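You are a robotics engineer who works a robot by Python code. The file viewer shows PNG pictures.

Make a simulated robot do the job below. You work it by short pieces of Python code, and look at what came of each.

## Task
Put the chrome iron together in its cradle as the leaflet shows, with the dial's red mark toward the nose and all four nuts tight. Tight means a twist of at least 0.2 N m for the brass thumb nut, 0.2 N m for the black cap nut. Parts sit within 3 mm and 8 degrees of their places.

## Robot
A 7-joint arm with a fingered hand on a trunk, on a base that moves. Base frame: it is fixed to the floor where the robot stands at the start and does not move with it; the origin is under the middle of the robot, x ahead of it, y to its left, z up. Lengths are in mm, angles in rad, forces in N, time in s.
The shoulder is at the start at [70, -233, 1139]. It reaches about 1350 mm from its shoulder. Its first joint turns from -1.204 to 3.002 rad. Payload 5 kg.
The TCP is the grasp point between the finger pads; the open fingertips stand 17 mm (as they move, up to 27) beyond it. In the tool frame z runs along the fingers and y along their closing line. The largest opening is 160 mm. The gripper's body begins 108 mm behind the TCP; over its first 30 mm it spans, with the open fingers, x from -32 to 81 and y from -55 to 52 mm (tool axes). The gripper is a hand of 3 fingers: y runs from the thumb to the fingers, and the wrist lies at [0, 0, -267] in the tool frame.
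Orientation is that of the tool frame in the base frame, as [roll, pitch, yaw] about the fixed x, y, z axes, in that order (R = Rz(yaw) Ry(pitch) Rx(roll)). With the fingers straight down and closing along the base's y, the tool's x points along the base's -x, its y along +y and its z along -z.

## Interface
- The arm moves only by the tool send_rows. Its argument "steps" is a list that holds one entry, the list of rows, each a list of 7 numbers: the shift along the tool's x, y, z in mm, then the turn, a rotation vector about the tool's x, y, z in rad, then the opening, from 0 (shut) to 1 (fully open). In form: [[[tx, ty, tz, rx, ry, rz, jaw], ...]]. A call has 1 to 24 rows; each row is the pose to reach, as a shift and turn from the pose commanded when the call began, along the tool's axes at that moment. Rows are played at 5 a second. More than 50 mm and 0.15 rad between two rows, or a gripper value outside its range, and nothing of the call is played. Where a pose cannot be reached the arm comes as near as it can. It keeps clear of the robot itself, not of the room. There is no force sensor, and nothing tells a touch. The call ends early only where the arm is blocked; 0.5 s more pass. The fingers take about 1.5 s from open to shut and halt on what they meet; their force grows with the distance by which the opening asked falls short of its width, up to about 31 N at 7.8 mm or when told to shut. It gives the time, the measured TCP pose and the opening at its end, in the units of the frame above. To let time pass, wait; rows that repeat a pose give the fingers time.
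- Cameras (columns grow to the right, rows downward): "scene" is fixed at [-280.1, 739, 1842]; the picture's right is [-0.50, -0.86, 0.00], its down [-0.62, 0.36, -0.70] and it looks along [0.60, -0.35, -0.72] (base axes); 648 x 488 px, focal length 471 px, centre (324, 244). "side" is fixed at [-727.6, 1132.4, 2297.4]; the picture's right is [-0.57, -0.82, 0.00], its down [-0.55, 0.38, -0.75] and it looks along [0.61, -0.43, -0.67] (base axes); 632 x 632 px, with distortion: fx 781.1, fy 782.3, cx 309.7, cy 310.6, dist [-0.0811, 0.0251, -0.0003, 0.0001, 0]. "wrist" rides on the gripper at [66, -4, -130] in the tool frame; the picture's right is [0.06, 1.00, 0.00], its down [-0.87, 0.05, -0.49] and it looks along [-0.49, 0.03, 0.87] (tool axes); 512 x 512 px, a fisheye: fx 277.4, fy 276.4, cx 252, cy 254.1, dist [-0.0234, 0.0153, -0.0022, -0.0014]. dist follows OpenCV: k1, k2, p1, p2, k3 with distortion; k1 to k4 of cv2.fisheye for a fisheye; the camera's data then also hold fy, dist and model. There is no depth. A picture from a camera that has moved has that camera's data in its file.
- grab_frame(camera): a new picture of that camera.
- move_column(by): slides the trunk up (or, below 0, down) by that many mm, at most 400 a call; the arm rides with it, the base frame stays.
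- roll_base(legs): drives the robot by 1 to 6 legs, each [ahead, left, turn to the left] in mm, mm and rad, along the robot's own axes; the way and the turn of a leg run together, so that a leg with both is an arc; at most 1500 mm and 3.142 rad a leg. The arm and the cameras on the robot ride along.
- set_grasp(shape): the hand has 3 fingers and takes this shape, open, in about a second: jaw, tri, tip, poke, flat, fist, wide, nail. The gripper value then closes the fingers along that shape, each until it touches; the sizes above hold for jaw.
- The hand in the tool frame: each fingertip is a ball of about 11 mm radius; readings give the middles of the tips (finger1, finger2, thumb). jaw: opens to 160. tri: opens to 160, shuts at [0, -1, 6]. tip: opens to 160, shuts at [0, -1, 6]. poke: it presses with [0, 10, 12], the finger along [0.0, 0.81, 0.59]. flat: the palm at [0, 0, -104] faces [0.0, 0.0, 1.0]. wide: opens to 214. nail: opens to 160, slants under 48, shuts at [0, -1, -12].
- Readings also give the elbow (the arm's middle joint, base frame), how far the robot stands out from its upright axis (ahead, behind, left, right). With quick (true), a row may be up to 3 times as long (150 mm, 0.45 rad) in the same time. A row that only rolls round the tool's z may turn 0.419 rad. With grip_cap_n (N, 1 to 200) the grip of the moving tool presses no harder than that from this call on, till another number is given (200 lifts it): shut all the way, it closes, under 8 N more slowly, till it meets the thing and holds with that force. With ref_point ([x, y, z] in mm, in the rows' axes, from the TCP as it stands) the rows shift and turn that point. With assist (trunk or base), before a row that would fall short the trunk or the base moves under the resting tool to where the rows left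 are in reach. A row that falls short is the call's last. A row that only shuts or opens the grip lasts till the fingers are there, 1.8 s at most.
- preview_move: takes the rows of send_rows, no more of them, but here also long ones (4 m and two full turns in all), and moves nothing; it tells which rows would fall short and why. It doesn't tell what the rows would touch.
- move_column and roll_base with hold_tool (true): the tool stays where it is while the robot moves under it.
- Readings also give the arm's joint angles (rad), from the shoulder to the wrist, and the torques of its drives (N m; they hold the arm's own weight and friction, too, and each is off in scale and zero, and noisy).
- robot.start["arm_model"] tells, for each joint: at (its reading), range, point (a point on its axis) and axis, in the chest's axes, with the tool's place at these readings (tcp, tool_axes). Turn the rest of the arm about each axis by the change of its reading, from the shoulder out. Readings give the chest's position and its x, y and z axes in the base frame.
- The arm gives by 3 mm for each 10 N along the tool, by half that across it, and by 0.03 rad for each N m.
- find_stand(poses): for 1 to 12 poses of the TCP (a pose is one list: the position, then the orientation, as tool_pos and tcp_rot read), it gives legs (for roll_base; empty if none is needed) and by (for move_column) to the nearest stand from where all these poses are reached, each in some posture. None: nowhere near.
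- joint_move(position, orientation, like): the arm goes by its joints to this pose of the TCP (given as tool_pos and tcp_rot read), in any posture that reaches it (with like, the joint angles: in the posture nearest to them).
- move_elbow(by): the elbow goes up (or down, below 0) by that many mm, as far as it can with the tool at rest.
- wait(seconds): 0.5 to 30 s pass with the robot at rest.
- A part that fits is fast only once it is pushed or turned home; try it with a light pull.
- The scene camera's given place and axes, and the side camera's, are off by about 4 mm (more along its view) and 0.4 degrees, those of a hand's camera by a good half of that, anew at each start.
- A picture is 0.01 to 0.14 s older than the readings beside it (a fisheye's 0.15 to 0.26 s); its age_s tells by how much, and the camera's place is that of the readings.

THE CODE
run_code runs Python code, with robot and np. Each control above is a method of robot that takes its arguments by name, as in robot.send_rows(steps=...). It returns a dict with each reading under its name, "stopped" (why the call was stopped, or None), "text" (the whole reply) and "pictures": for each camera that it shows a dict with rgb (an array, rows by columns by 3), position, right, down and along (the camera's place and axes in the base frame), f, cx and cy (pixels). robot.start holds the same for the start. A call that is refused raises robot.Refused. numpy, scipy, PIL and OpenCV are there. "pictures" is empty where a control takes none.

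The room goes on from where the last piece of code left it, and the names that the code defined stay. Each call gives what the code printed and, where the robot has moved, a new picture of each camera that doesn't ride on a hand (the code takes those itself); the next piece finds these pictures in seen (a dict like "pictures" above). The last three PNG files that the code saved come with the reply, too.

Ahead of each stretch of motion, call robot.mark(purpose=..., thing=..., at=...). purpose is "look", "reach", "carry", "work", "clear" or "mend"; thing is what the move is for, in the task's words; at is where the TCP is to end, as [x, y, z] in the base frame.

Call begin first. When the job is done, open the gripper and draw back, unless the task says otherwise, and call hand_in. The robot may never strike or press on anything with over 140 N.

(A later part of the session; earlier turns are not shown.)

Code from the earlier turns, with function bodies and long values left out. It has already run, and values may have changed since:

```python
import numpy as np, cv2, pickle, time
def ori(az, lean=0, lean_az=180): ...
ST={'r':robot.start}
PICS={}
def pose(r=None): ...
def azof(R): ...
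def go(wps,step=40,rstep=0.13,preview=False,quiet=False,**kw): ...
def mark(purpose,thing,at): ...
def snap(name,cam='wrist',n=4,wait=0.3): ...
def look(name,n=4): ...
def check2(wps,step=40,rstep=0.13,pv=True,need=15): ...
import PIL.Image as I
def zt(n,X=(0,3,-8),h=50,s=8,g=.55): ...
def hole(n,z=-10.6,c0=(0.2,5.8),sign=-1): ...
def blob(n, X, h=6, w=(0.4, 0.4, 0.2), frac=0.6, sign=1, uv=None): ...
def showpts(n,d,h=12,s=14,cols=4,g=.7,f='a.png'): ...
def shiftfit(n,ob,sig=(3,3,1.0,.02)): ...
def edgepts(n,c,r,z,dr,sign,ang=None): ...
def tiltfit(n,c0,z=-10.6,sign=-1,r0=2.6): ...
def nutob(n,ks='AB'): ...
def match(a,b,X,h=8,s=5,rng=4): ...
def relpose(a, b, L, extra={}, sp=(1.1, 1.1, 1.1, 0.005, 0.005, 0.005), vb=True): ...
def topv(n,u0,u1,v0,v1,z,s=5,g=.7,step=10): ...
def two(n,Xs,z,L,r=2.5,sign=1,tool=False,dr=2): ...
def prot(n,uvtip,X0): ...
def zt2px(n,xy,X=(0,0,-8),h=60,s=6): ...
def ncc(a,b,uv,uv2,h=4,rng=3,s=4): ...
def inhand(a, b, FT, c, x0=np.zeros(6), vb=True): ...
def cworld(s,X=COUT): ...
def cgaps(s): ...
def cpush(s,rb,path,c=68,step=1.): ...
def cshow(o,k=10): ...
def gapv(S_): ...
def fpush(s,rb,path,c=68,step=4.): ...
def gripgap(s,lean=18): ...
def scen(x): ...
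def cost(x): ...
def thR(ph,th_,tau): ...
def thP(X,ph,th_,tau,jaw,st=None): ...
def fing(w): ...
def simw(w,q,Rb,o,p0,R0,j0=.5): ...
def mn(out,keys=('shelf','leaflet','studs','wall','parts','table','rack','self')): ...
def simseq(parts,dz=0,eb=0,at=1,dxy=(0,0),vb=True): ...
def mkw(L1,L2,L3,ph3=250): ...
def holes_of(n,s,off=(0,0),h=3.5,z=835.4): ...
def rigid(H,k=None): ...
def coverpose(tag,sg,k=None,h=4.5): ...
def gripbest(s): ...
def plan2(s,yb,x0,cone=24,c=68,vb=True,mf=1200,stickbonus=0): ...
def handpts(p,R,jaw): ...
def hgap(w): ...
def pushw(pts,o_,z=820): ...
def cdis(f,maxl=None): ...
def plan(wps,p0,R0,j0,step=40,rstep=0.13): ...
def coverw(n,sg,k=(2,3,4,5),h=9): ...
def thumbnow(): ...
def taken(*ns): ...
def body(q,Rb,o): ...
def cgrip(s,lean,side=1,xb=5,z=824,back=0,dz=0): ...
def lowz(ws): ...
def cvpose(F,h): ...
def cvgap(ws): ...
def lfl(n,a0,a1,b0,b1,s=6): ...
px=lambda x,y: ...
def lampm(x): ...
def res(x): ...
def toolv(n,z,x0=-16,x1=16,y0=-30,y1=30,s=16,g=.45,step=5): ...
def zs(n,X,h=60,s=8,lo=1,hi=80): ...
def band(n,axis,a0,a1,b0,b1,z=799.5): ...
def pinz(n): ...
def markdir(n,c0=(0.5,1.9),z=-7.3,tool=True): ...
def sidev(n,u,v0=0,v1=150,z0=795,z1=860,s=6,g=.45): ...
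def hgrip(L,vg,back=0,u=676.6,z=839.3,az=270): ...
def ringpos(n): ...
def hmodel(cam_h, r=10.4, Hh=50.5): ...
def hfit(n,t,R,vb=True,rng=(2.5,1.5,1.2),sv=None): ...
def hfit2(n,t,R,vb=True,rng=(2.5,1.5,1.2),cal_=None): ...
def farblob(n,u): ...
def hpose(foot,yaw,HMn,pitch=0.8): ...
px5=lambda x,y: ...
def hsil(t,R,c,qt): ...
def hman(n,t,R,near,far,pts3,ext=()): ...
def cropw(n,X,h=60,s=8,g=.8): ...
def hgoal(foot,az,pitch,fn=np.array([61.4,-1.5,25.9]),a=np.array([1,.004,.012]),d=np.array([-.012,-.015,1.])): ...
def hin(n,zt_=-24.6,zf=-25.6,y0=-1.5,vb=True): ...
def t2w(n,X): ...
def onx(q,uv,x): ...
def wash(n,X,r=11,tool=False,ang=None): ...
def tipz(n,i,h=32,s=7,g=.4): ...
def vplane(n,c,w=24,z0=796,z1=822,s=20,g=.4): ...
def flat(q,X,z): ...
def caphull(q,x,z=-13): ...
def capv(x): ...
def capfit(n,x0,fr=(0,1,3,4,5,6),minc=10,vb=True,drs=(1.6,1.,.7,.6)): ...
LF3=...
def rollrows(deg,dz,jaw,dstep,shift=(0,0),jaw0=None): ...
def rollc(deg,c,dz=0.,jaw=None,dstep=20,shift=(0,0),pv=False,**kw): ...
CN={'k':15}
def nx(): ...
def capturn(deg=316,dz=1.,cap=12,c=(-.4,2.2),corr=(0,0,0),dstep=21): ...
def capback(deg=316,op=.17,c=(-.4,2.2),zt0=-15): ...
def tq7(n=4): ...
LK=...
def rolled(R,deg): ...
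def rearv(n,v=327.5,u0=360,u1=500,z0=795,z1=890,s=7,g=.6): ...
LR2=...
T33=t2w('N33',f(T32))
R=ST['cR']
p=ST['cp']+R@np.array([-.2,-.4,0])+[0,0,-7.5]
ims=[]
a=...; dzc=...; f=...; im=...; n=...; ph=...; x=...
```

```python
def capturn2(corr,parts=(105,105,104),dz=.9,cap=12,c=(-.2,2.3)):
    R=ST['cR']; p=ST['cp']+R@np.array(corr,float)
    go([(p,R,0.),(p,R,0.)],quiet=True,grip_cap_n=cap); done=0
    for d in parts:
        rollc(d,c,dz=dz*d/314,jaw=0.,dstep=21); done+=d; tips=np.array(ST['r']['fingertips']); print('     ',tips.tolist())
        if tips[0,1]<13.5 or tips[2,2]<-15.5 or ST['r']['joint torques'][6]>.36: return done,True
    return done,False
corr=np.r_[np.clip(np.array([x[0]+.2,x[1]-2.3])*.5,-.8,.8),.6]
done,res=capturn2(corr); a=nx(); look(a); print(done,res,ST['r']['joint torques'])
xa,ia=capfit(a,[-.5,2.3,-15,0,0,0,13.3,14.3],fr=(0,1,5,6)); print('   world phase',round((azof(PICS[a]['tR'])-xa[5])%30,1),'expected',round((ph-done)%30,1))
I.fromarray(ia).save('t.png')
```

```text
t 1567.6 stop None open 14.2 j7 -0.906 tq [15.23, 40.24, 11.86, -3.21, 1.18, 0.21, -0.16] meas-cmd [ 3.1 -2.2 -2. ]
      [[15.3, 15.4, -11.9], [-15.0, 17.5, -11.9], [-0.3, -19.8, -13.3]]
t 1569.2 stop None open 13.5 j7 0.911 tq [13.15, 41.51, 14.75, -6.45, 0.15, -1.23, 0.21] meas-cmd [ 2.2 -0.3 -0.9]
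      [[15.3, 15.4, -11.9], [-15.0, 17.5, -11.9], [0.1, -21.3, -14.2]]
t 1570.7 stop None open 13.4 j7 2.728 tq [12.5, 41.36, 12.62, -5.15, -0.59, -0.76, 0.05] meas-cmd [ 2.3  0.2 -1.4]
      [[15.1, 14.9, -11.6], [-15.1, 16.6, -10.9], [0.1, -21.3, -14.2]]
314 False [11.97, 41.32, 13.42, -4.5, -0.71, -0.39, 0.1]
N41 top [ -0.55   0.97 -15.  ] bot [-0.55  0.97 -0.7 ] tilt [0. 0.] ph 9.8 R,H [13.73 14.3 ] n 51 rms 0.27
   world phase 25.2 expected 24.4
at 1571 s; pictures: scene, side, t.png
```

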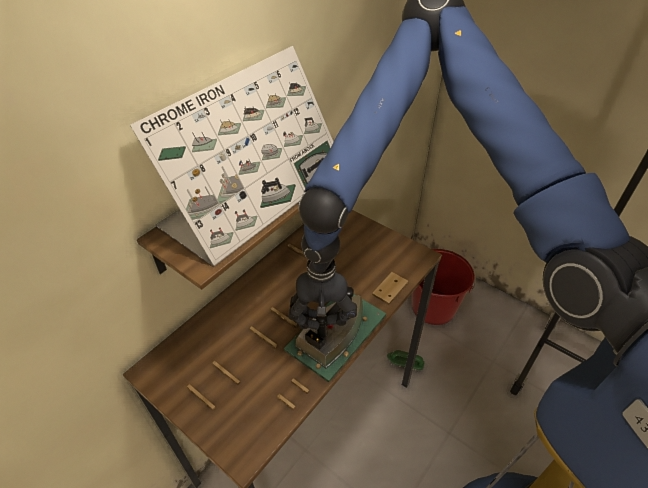

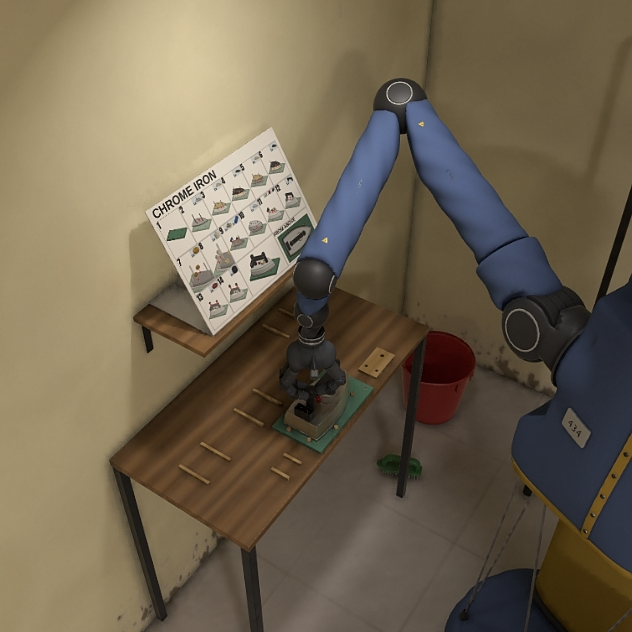

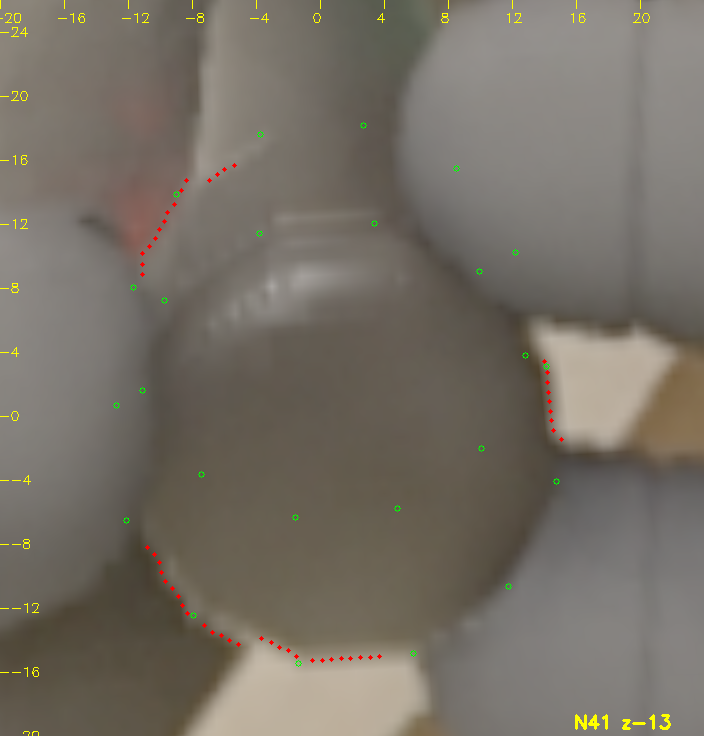

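```python
n,x,im=capback(deg=314,c=(-.2,2.3)); f=relpose('N33',n,LR2,vb=False); print(f(T33)); ph=(azof(PICS[n]['tR'])-x[5])%30
corr=np.r_[np.clip(np.array([x[0]+.2,x[1]-2.3])*.5,-.8,.8),0]
done,res=capturn2(corr,dz=.7); a=nx(); look(a); print(done,res,ST['r']['joint torques'])
xa,ia=capfit(a,[-.5,2.3,-15,0,0,0,13.3,14.3],fr=(0,1,5,6)); print('   world phase',round((azof(PICS[a]['tR'])-xa[5])%30,1),'expected',round((ph-done)%30,1))
I.fromarray(np.hstack([im,ia])).save('t.png')
```

```text
t 1576.1 stop None open 27.1 j7 -2.726 tq [15.77, 37.79, 10.66, -2.95, 0.03, -0.21, 0.15] meas-cmd [ 2.7 -0.7 -1.1]
N42 top [ -1.8    2.28 -15.  ] bot [-1.8   2.28 -0.7 ] tilt [0. 0.] ph 24.4 R,H [13.27 14.3 ] n 125 rms 0.19
   world phase 24.9
[ -1.68   2.44 -10.52]
t 1579.3 stop None open 14.7 j7 -0.904 tq [13.94, 38.3, 13.08, -2.46, 0.98, 0.38, 0.2] meas-cmd [ 2.8  0.5 -1.5]
      [[14.5, 17.3, -11.5], [-14.4, 17.2, -11.8], [0.5, -20.2, -14.0]]
t 1580.8 stop None open 13.6 j7 0.906 tq [15.53, 40.48, 15.85, -5.76, 1.92, -1.23, 0.29] meas-cmd [ 0.3 -1.5 -2.1]
      [[15.1, 14.0, -13.3], [-14.8, 19.0, -11.3], [0.4, -19.4, -12.9]]
t 1582.2 stop None open 12.5 j7 2.721 tq [11.25, 40.82, 12.78, -2.89, -1.05, -0.21, 0.42] meas-cmd [ 2.2  0.6 -1.7]
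      [[15.0, 15.0, -12.0], [-14.6, 16.8, -12.5], [0.4, -19.4, -12.9]]
314 True [10.43, 41.05, 11.84, -3.83, -1.09, -0.08, 0.41]
N43 top [ -1.44   2.33 -15.  ] bot [-1.44  2.33 -0.7 ] tilt [0. 0.] ph 7.3 R,H [13.49 14.3 ] n 53 rms 0.23
   world phase 28.2 expected 10.9
at 1583 s; pictures: scene, side, t.png
```

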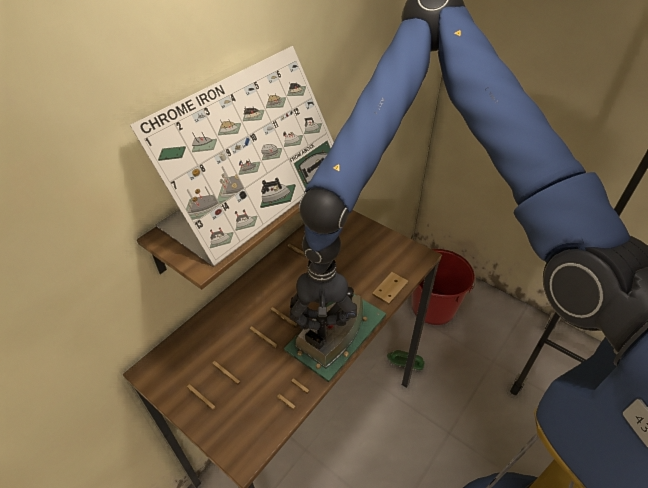

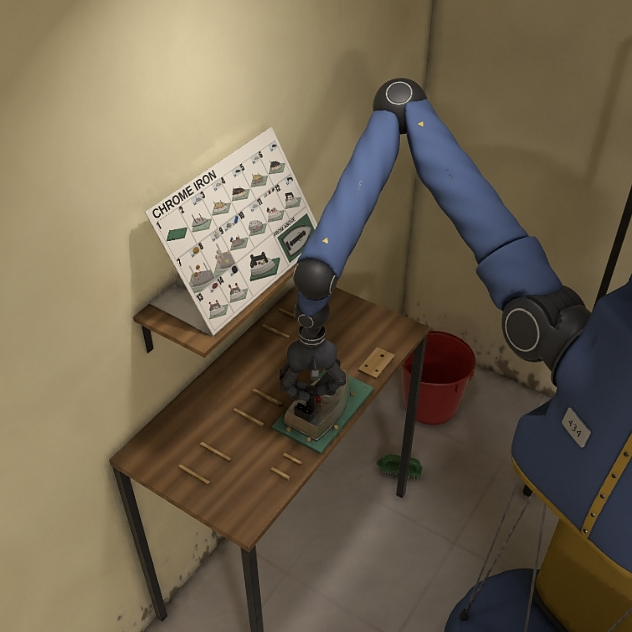

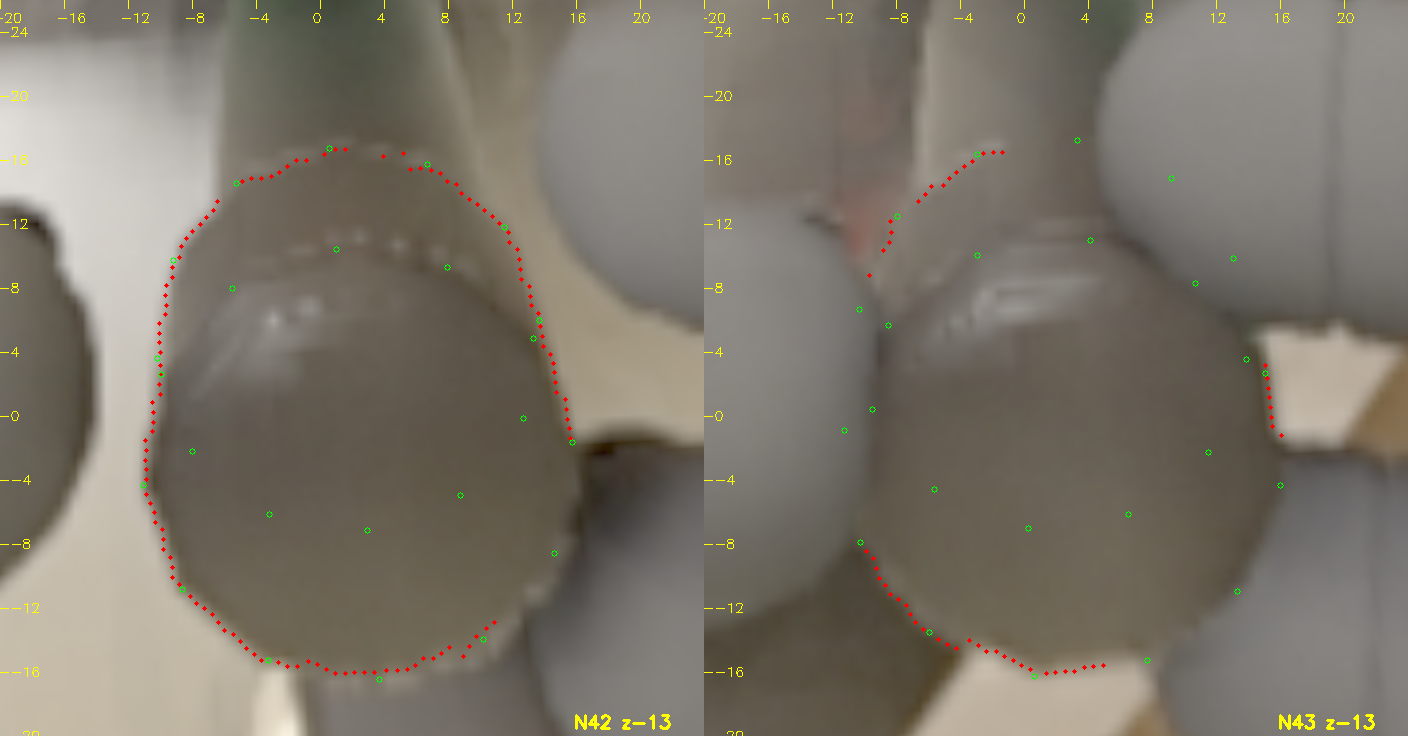

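```python
rollc(10,(-.2,2.3),jaw=0.,dstep=5,grip_cap_n=15); print(ST['r']['fingertips'])
t_=tq7(3); print(t_,ST['r']['fingertips'],ST['r']['joint torques'])
a=nx(); snap(a,wait=0)
xa,ia=capfit(a,[-1,2.3,-15,0,0,0,13.3,14.3],fr=(0,1,5,6)); print('   world phase',round((azof(PICS[a]['tR'])-xa[5])%30,1))
I.fromarray(ia).save('t.png')
allq=[0.16,0.05,0.11,0.11,0.07,0.19,0.34,0.17,0.25,0.07,0.10,0.23,0.12,.15,.4,.2,.13,.15,.18,.15,.05,.1,.2,.2,.16,.12,.15,.23,.16]
print(np.mean(allq),np.std(allq))
```

```text
t 1583.5 stop None open 12.8 j7 2.896 tq [11.48, 41.68, 12.25, -3.7, -1.3, -0.43, 0.41] meas-cmd [ 2.4  2.1 -1.3]
[[14.7, 13.9, -12.2], [-15.0, 18.1, -10.7], [0.4, -19.4, -12.9]]
(np.float64(0.39), [0.5, 0.33, 0.33]) [[14.7, 13.9, -12.2], [-15.0, 18.1, -10.7], [0.4, -19.4, -12.9]] [11.32, 41.89, 11.66, -3.94, -1.29, -0.37, 0.33]
N44 top [ -2.11   1.97 -15.  ] bot [-2.11  1.97 -0.7 ] tilt [0. 0.] ph 8.4 R,H [13.57 14.3 ] n 56 rms 0.22
   world phase 16.8
0.16206896551724143 0.07680603919973049
at 1585 s; pictures: scene, side, t.png
```

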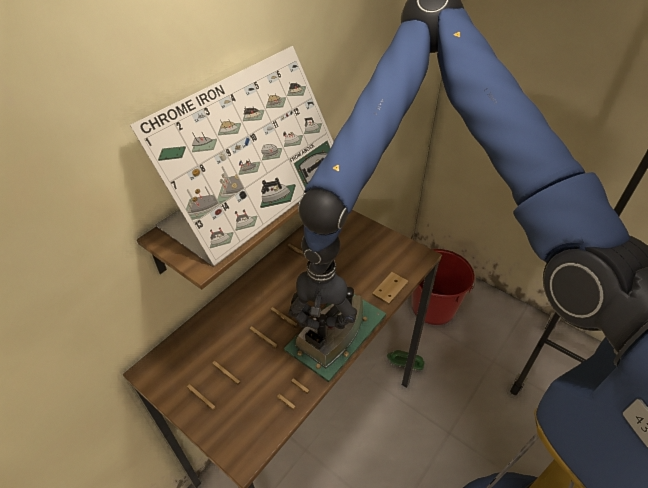

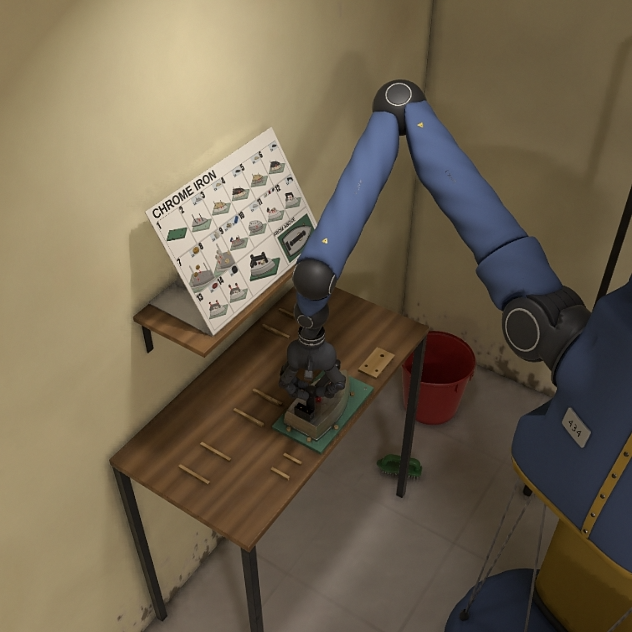

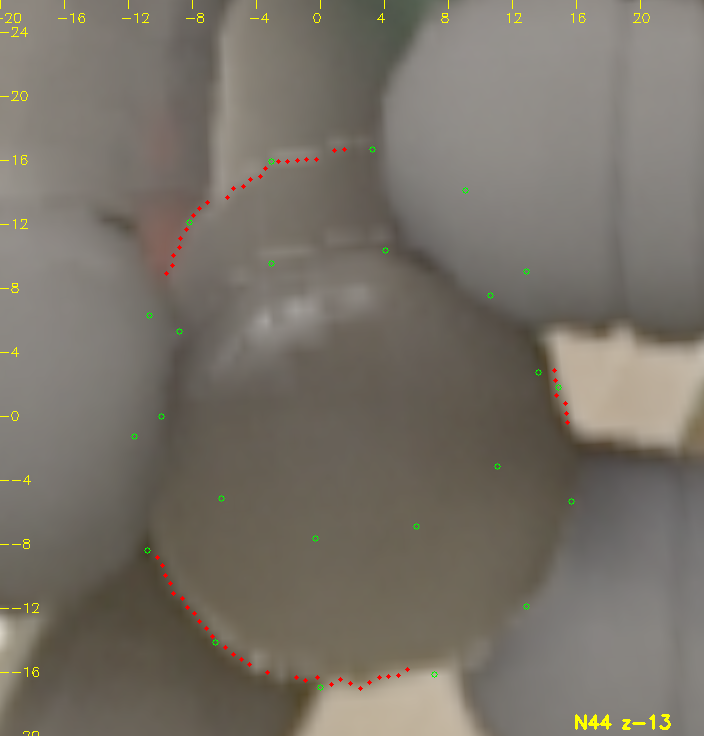

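```python
n,x,im=capback(deg=100,c=(-.2,2.3),zt0=-17); ph=(azof(PICS[n]['tR'])-x[5])%30
corr=np.r_[np.clip(np.array([x[0]+.1,x[1]-2.3])*.7,-1,1),0]
R=ST['cR']; p=ST['cp']+R@corr
go([(p,R,0.),(p,R,0.),(p,R,0.)],quiet=True,grip_cap_n=16); print(ST['r']['fingertips'],ST['r']['joint torques']); done=0
for k in range(3):
    rollc(18,(-.2,2.3),jaw=0.,dstep=9); done+=18; tips=np.array(ST['r']['fingertips']); print('     ',tips.tolist())
    if tips[0,1]<12.5 or tips[2,2]<-15.5 or ST['r']['joint torques'][6]>.52: break
a=nx(); look(a); print(done,ST['r']['joint torques'],ST['r']['fingertips'])
xa,ia=capfit(a,[-.5,2.3,-17,0,0,0,13.3,14.3],fr=(0,1,5,6)); print('   world phase',round((azof(PICS[a]['tR'])-xa[5])%30,1),'if followed',round((ph-done)%30,1),'if stuck',round(ph,1))
I.fromarray(np.hstack([im,ia])).save('t.png')
```

```text
t 1588.4 stop None open 28.3 j7 1.148 tq [11.65, 39.72, 12.69, -3.4, -0.04, -0.06, 0.21] meas-cmd [ 2.2 -0.1 -0.3]
N45 top [  2.15   2.13 -17.  ] bot [ 2.15  2.13 -2.7 ] tilt [0. 0.] ph 12.9 R,H [13.31 14.3 ] n 132 rms 0.24
   world phase 22.4
[[14.4, 16.0, -11.9], [-15.1, 18.2, -11.6], [0.7, -21.3, -14.5]] [12.22, 40.82, 11.96, -3.64, -0.29, -0.21, 0.19]
t 1590.9 stop None open 13.2 j7 1.463 tq [13.83, 42.75, 13.06, -6.3, -0.38, -1.23, 0.39] meas-cmd [ 1.   0.1 -1.9]
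      [[14.9, 13.2, -13.3], [-14.7, 19.4, -11.2], [0.2, -19.9, -12.9]]
t 1591.7 stop None open 11.8 j7 1.773 tq [11.37, 42.83, 11.92, -6.82, -2.0, -1.52, 0.42] meas-cmd [ 1.7  0.4 -1.8]
      [[15.3, 12.0, -12.9], [-14.7, 19.4, -11.2], [0.0, -19.1, -13.9]]
36 [11.39, 43.26, 11.54, -7.26, -2.23, -1.28, 0.36] [[15.1, 12.5, -11.3], [-14.7, 19.4, -11.2], [0.0, -19.1, -13.9]]
N46 top [ -1.85   2.65 -17.  ] bot [-1.85  2.65 -2.7 ] tilt [0. 0.] ph 3.0 R,H [13.59 14.3 ] n 54 rms 0.19
   world phase 26.5 if followed 16.4 if stuck 22.4
at 1592 s; pictures: scene, side, t.png
```

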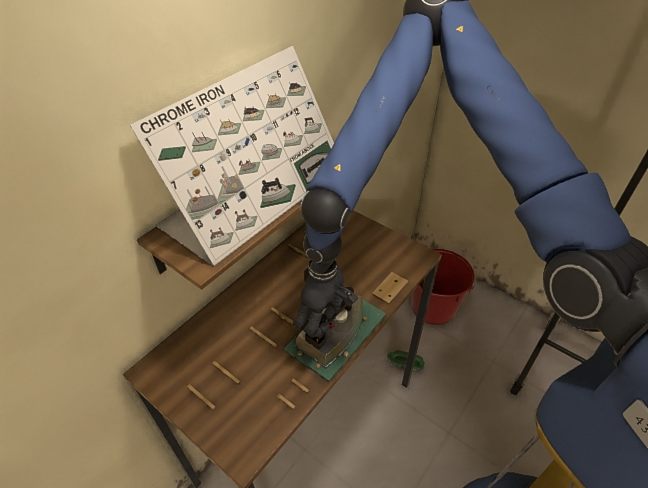

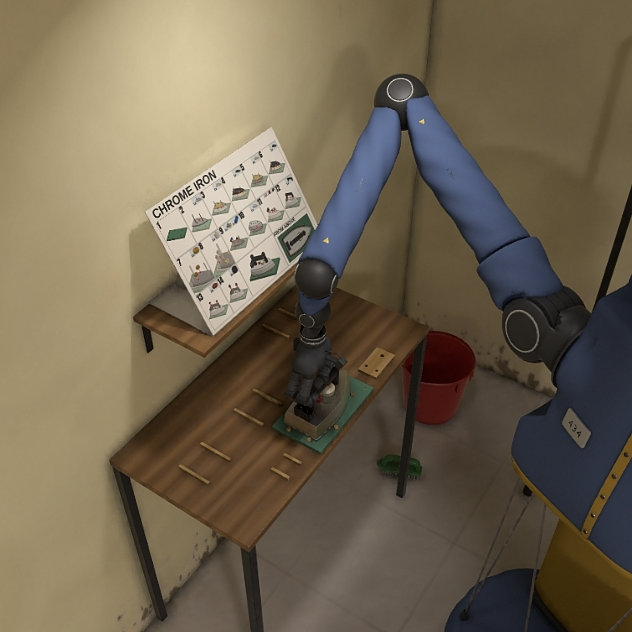

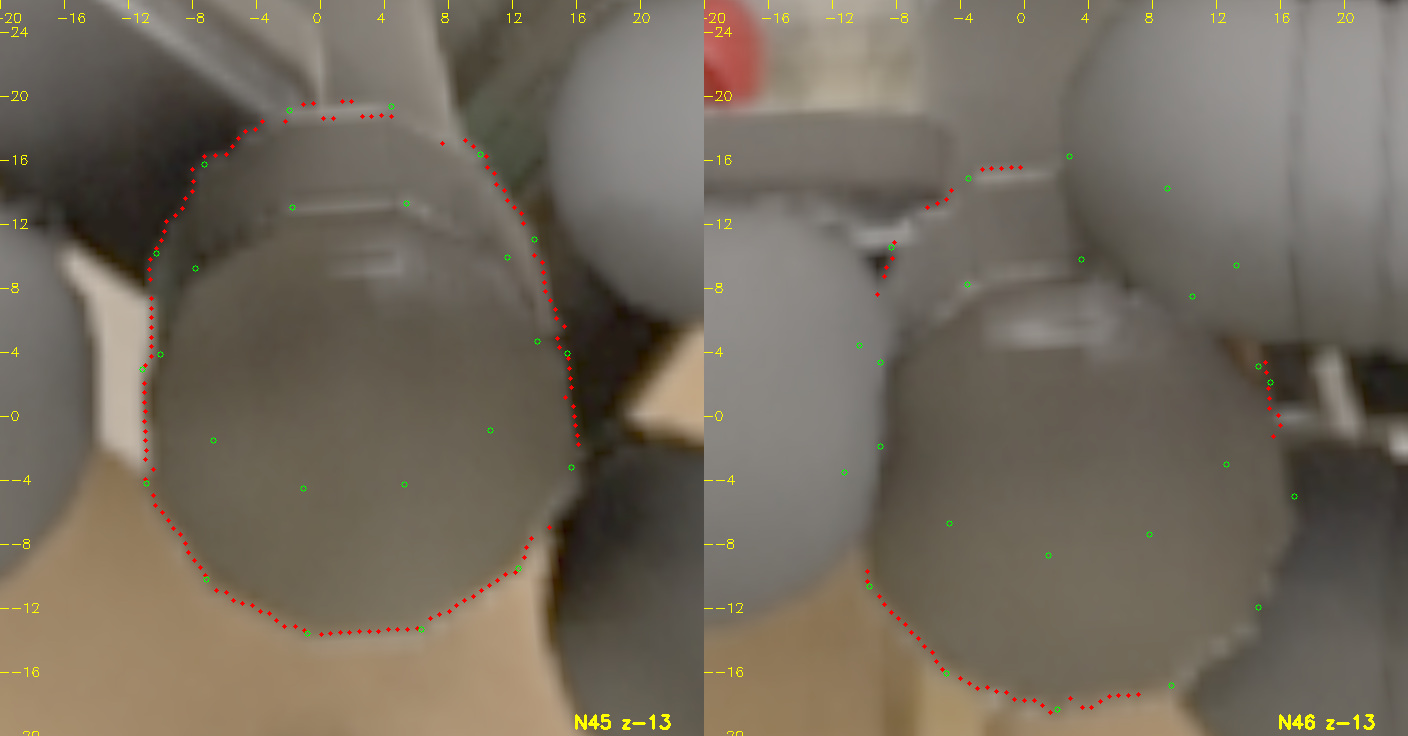

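```python
go([(ST['cp'],ST['cR'],.18)],quiet=True); n=nx(); look(n); print(ST['r']['joint torques'],ST['r']['fingertips'])
x,im=capfit(n,[0,2.3,-16,0,0,0,13.3,14.3],fr=(0,1,5,6),drs=(2.2,1.2,.7,.6)); print('   world phase',round((azof(PICS[n]['tR'])-x[5])%30,1))
I.fromarray(im).save('t.png')
I.fromarray(PICS[n]['rgb'].astype(np.uint8)).resize((1024,1024),I.BICUBIC).save('w.png')
snap('Ns2','scene',wait=0); snap('Nd2','side',wait=0)
I.fromarray(np.vstack([np.hstack([cropw('Ns',(428,230,850),55,6),cropw('Nd',(428,230,850),55,6)]),np.hstack([cropw('Ns2',(428,230,850),55,6),cropw('Nd2',(428,230,850),55,6)])])).save('s.png')
```

```text
[11.83, 39.45, 12.39, -3.26, 0.04, -0.04, 0.12] [[14.8, 24.8, -11.8], [-15.5, 25.1, -12.7], [0.2, -26.3, -13.6]]
N47 top [  0.13   3.11 -16.  ] bot [ 0.13  3.11 -1.7 ] tilt [0. 0.] ph 5.9 R,H [13.29 14.3 ] n 130 rms 0.27
   world phase 23.4
at 1594 s; pictures: scene, side, t.png, w.png, s.png
```

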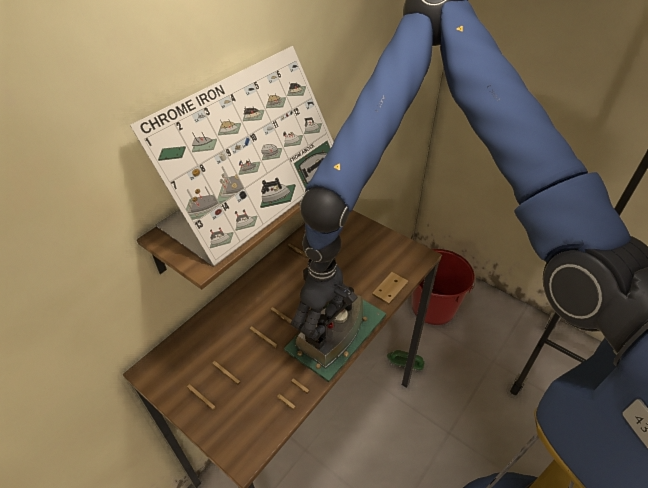

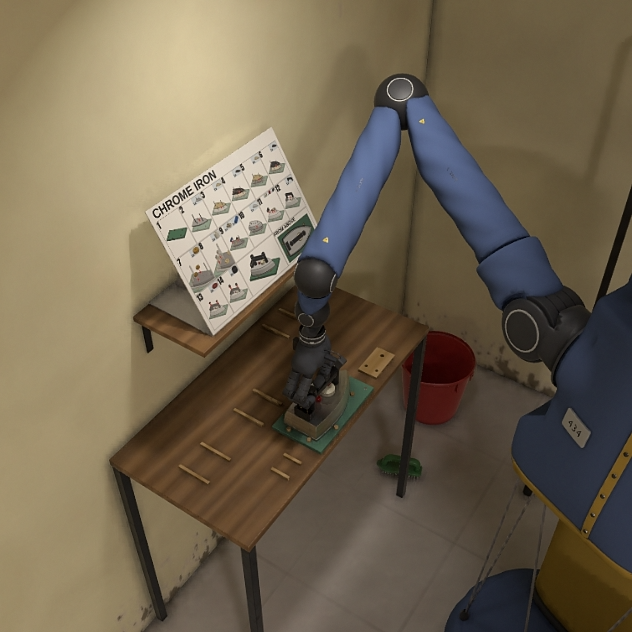

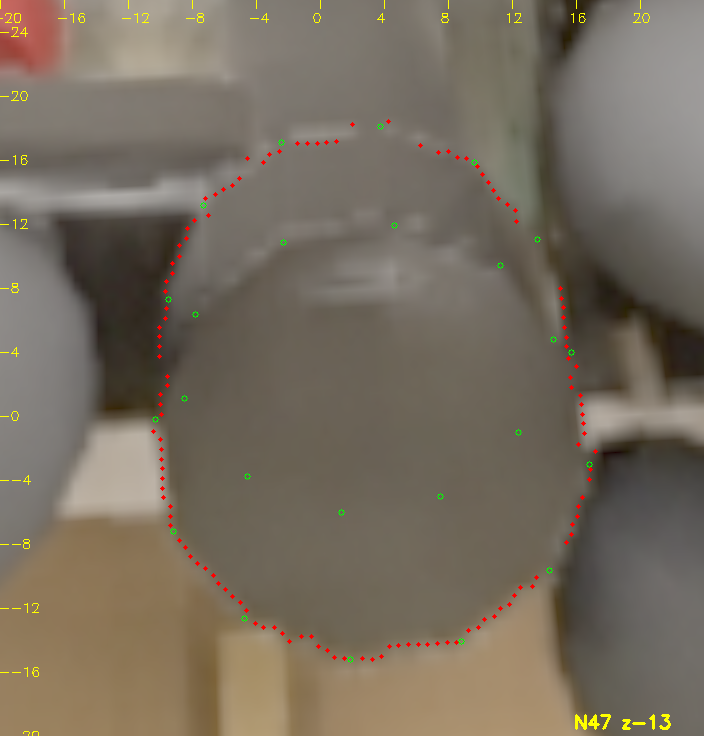

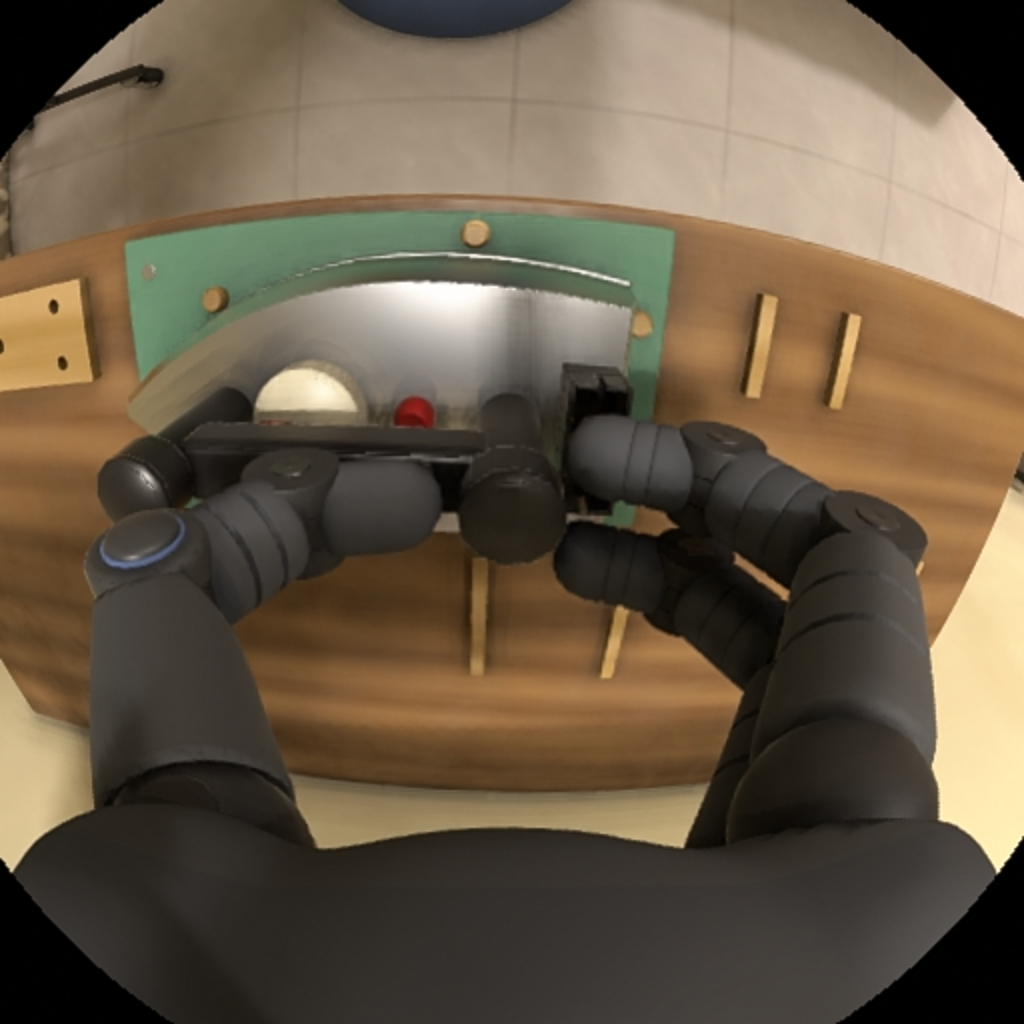

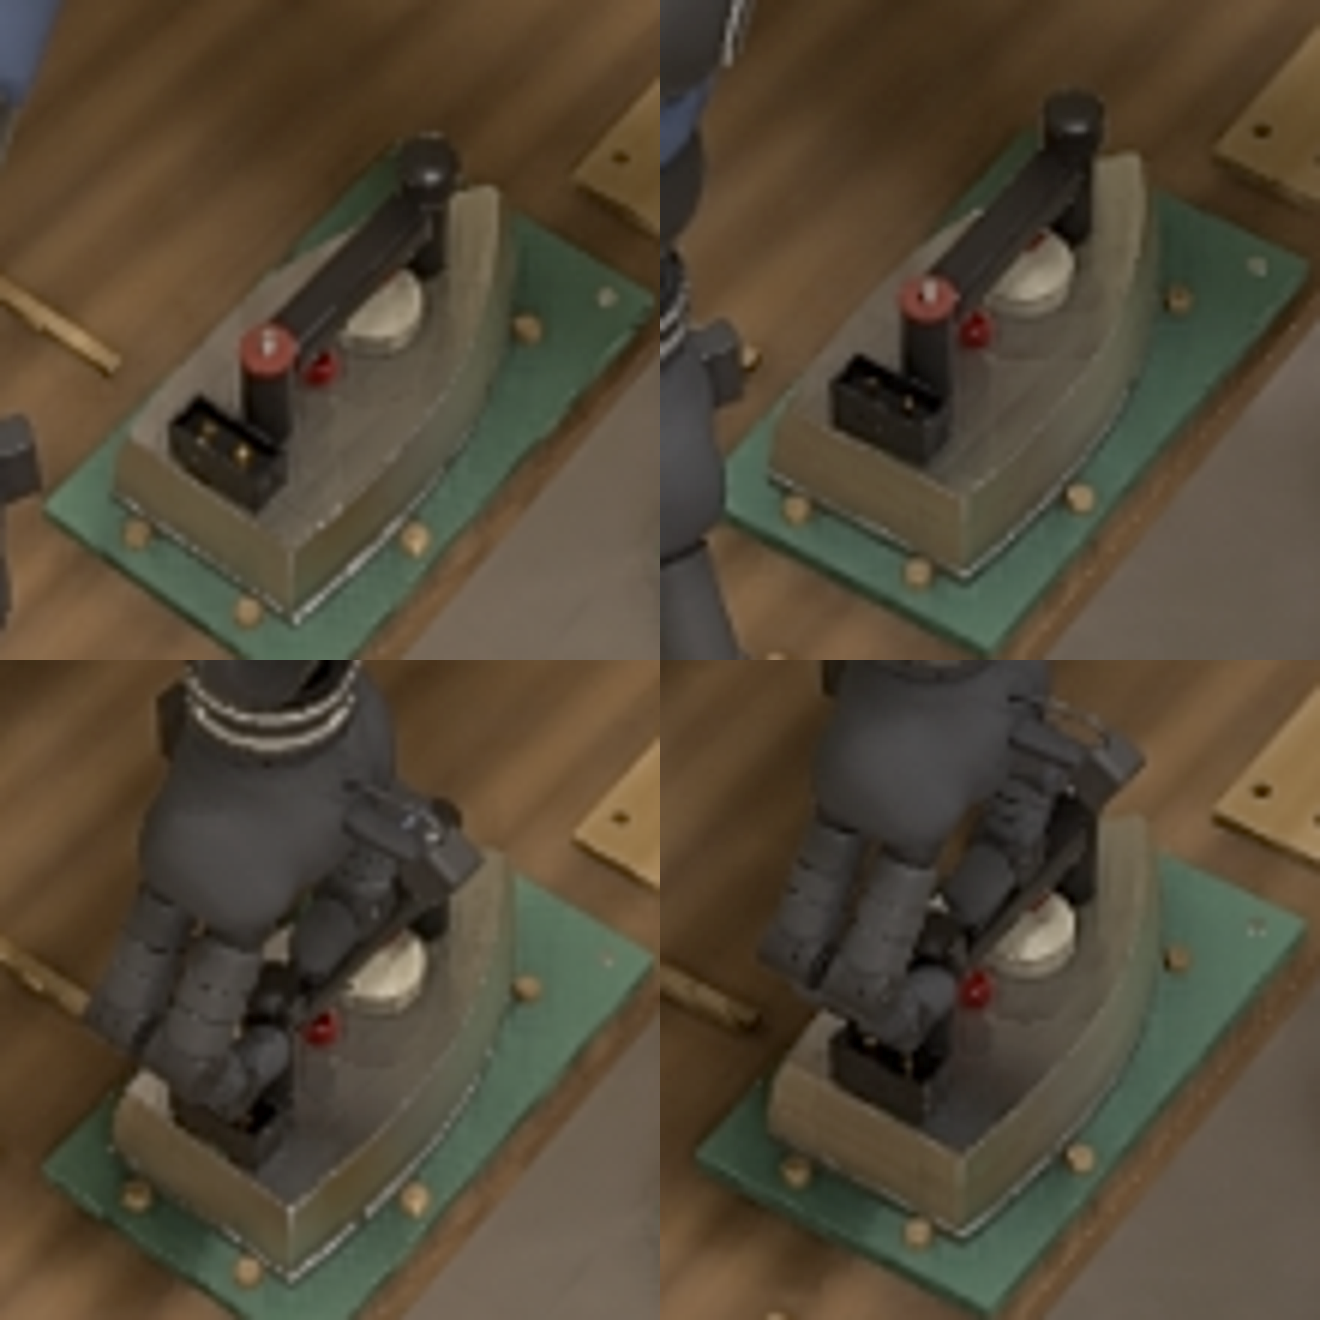

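```python
import inspect
print(pose())
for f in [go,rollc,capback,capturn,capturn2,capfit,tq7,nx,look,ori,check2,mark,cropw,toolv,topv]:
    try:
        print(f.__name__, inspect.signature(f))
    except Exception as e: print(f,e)
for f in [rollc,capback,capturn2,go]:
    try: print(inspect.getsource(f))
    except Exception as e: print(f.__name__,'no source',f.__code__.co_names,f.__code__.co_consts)
print({k:v for k,v in ST.items() if k not in('pictures','text')} if isinstance(ST,dict) else ST)
```

```text
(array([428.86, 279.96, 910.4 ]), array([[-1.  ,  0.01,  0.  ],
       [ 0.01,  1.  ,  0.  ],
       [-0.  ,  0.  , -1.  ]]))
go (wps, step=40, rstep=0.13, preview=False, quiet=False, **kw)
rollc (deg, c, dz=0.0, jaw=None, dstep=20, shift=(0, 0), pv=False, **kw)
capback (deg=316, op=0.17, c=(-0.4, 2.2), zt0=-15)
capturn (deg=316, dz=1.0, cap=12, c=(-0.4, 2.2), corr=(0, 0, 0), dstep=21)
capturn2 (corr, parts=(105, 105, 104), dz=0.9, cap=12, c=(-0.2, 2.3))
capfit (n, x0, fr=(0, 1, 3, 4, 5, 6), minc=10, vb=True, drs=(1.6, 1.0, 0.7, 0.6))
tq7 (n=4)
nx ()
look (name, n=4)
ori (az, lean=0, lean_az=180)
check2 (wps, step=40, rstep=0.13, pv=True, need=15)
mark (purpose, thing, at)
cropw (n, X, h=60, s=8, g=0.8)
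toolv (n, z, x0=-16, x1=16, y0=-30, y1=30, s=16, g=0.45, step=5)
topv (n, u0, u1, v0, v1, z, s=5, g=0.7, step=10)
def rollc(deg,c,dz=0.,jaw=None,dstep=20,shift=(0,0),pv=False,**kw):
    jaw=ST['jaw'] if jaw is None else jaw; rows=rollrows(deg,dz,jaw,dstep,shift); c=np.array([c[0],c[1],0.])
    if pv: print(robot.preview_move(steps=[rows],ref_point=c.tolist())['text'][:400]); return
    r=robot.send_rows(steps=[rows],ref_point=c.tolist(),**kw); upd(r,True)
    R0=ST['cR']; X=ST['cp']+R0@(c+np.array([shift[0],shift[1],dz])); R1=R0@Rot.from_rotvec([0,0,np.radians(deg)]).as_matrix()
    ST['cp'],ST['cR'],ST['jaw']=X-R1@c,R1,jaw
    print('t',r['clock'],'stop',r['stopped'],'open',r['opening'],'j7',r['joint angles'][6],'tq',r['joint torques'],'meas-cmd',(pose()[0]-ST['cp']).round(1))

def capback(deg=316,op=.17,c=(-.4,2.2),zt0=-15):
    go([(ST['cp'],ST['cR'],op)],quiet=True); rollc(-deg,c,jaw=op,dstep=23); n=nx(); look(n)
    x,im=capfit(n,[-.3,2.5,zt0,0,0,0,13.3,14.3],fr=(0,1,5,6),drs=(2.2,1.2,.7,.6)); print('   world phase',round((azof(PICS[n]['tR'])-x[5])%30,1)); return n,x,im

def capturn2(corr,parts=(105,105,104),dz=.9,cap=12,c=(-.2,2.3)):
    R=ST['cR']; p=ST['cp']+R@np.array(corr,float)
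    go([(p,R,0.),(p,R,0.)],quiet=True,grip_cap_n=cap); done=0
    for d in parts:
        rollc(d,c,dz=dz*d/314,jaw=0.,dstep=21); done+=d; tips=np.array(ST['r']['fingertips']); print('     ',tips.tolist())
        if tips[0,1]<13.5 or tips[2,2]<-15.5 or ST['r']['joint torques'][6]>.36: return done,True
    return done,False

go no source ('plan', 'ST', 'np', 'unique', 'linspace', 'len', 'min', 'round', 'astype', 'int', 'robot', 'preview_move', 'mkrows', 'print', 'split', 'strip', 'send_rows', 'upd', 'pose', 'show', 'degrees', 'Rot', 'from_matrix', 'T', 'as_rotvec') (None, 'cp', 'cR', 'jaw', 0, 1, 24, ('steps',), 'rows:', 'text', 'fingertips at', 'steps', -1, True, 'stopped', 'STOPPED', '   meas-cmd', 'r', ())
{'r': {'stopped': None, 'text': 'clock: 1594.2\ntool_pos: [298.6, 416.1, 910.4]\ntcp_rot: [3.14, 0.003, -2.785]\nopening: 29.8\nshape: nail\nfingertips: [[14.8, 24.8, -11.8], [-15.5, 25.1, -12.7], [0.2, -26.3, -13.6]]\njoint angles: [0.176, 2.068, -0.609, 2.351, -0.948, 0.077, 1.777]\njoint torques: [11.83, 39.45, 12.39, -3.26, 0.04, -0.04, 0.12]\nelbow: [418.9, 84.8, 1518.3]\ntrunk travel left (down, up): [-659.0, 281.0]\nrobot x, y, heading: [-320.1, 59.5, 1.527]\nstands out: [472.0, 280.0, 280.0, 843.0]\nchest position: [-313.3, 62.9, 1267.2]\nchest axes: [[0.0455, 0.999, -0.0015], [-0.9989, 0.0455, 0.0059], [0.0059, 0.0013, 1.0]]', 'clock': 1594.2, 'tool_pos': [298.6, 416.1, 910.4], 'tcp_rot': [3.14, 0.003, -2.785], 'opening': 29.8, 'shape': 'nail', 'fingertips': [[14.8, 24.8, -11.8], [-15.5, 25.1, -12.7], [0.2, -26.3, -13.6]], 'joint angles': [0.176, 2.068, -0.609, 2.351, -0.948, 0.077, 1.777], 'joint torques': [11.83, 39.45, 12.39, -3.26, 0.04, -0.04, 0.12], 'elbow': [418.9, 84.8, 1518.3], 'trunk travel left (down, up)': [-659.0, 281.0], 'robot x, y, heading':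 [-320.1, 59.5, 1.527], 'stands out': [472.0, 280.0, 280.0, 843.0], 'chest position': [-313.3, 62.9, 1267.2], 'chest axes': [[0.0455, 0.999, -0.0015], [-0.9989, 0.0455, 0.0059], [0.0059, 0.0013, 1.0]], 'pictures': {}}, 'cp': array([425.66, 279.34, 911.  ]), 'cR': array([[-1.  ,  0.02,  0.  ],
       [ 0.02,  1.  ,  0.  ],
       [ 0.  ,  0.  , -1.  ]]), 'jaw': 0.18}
at 1594 s; pictures: none, as the robot has not moved
```

```python
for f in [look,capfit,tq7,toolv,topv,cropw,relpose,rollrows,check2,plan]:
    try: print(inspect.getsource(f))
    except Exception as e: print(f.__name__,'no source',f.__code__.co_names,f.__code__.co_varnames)
snap('Ps','scene'); snap('Pd','side')
I.fromarray(PICS['N47']['rgb']).resize((1024,1024),I.LANCZOS).save('a.png')
I.fromarray(PICS['Pd']['rgb']).resize((1264,1264),I.LANCZOS).save('b.png')
print(LF3, LR2, LK)
print([k for k in PICS if k.startswith('N')])
```

```text
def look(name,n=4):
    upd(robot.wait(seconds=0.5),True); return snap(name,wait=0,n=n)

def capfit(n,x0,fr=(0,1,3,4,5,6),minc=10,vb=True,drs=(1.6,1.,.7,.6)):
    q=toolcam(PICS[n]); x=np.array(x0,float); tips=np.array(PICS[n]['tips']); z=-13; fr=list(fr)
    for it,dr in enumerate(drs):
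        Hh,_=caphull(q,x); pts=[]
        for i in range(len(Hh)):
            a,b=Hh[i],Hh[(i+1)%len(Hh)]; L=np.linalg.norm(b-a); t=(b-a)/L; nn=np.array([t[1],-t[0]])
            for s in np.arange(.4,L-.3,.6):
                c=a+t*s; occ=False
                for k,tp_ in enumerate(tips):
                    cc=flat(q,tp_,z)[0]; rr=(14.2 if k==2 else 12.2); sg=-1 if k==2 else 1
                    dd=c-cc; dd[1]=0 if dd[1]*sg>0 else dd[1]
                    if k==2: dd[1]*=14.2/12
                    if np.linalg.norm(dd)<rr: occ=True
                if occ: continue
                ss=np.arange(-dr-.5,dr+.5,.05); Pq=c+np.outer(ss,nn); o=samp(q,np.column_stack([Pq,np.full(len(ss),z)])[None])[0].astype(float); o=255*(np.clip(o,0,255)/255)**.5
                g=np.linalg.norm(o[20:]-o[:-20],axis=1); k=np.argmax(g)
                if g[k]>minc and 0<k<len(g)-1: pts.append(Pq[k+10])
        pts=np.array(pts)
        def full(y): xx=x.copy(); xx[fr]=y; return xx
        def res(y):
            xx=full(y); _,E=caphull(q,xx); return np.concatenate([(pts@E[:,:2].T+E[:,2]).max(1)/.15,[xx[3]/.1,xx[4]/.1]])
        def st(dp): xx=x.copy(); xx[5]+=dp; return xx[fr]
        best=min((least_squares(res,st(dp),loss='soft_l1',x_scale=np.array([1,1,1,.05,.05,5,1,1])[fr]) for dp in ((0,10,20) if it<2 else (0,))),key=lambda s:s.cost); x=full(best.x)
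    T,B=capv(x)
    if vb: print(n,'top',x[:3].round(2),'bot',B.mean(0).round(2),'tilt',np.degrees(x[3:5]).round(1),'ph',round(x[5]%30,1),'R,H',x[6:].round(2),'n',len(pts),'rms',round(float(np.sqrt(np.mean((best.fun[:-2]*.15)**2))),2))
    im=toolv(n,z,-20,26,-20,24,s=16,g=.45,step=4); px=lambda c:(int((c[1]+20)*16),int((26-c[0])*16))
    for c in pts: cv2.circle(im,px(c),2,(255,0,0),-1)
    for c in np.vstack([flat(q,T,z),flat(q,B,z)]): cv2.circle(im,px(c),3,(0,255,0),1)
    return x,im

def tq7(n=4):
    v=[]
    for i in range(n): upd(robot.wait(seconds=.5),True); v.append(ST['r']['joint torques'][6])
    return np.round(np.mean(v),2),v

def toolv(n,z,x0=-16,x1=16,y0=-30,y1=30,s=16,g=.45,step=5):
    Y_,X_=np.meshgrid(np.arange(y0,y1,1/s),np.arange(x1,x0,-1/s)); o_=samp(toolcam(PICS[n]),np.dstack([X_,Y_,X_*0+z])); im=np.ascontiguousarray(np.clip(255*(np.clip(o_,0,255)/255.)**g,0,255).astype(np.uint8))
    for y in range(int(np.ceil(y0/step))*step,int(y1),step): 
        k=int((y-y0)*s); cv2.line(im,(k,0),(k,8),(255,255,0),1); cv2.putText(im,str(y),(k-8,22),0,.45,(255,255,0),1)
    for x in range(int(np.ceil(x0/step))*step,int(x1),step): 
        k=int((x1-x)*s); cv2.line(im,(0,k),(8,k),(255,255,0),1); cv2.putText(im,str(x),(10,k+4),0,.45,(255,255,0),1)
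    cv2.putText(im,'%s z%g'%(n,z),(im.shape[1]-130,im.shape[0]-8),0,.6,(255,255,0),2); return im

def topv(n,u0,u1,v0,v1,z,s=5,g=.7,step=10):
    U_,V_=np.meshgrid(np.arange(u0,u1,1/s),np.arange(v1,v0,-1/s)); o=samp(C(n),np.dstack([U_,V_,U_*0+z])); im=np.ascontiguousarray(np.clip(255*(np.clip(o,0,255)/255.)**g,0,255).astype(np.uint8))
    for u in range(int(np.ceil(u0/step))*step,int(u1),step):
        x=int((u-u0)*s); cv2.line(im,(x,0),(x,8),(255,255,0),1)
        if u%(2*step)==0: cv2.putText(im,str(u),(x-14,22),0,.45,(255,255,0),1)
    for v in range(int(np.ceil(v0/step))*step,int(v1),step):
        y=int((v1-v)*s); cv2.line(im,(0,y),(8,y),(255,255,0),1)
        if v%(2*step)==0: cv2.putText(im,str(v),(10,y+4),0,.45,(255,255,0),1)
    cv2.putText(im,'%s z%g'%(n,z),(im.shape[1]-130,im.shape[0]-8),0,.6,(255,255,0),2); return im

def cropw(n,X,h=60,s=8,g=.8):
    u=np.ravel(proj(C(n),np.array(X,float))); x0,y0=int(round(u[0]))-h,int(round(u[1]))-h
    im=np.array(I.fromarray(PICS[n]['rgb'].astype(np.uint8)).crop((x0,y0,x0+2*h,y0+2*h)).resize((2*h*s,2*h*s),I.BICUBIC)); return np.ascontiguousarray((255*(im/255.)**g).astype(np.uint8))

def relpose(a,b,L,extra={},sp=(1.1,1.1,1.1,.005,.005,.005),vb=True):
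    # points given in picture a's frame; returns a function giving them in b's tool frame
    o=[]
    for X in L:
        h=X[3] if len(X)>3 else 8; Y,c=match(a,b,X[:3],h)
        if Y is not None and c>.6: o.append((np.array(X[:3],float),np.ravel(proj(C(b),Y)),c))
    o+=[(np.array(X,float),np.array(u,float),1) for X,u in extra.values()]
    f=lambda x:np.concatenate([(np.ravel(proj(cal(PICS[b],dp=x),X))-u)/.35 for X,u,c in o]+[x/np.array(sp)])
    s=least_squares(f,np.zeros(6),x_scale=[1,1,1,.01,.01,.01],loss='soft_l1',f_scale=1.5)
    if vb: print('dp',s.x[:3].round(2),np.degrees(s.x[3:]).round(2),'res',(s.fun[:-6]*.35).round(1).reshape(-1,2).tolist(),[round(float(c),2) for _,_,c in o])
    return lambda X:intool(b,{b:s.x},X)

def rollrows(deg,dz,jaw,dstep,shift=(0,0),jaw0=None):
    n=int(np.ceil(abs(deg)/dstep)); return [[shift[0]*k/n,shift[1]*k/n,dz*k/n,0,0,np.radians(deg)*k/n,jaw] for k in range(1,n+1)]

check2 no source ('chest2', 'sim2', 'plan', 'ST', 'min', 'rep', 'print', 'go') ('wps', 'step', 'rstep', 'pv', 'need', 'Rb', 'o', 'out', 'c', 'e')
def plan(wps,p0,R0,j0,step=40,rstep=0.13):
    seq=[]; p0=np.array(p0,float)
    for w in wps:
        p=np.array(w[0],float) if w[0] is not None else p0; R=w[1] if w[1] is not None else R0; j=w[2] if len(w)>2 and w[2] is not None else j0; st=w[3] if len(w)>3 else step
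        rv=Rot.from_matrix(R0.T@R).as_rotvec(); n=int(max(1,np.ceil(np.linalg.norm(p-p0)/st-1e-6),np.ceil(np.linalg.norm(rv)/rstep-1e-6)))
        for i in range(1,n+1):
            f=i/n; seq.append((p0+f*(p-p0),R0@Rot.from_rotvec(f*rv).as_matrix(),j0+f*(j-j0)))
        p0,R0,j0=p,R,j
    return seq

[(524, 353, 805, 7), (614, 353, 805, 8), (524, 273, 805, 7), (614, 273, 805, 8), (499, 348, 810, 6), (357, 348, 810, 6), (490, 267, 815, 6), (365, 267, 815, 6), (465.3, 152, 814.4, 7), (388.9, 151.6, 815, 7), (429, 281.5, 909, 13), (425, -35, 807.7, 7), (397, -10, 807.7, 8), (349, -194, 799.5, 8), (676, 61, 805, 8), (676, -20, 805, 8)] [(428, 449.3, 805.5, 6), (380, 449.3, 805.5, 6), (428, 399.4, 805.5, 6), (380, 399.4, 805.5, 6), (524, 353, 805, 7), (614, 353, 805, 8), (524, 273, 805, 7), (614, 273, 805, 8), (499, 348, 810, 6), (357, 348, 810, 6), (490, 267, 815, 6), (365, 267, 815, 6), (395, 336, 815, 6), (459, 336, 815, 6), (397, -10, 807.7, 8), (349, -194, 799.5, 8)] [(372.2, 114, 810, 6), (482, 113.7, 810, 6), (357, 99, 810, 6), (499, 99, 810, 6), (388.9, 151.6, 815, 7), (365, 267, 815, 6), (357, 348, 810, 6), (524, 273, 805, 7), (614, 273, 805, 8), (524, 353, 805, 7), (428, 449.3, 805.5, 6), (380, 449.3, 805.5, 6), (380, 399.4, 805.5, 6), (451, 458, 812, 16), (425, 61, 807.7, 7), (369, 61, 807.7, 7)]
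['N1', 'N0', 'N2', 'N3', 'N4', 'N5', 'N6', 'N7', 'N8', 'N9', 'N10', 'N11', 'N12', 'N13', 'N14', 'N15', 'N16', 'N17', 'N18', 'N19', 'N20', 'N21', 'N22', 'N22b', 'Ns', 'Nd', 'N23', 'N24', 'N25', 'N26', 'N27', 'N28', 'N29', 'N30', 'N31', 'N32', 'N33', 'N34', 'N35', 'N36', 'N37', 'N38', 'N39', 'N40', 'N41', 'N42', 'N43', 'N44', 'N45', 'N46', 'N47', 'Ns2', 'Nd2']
at 1594 s; pictures: a.png, b.png
```

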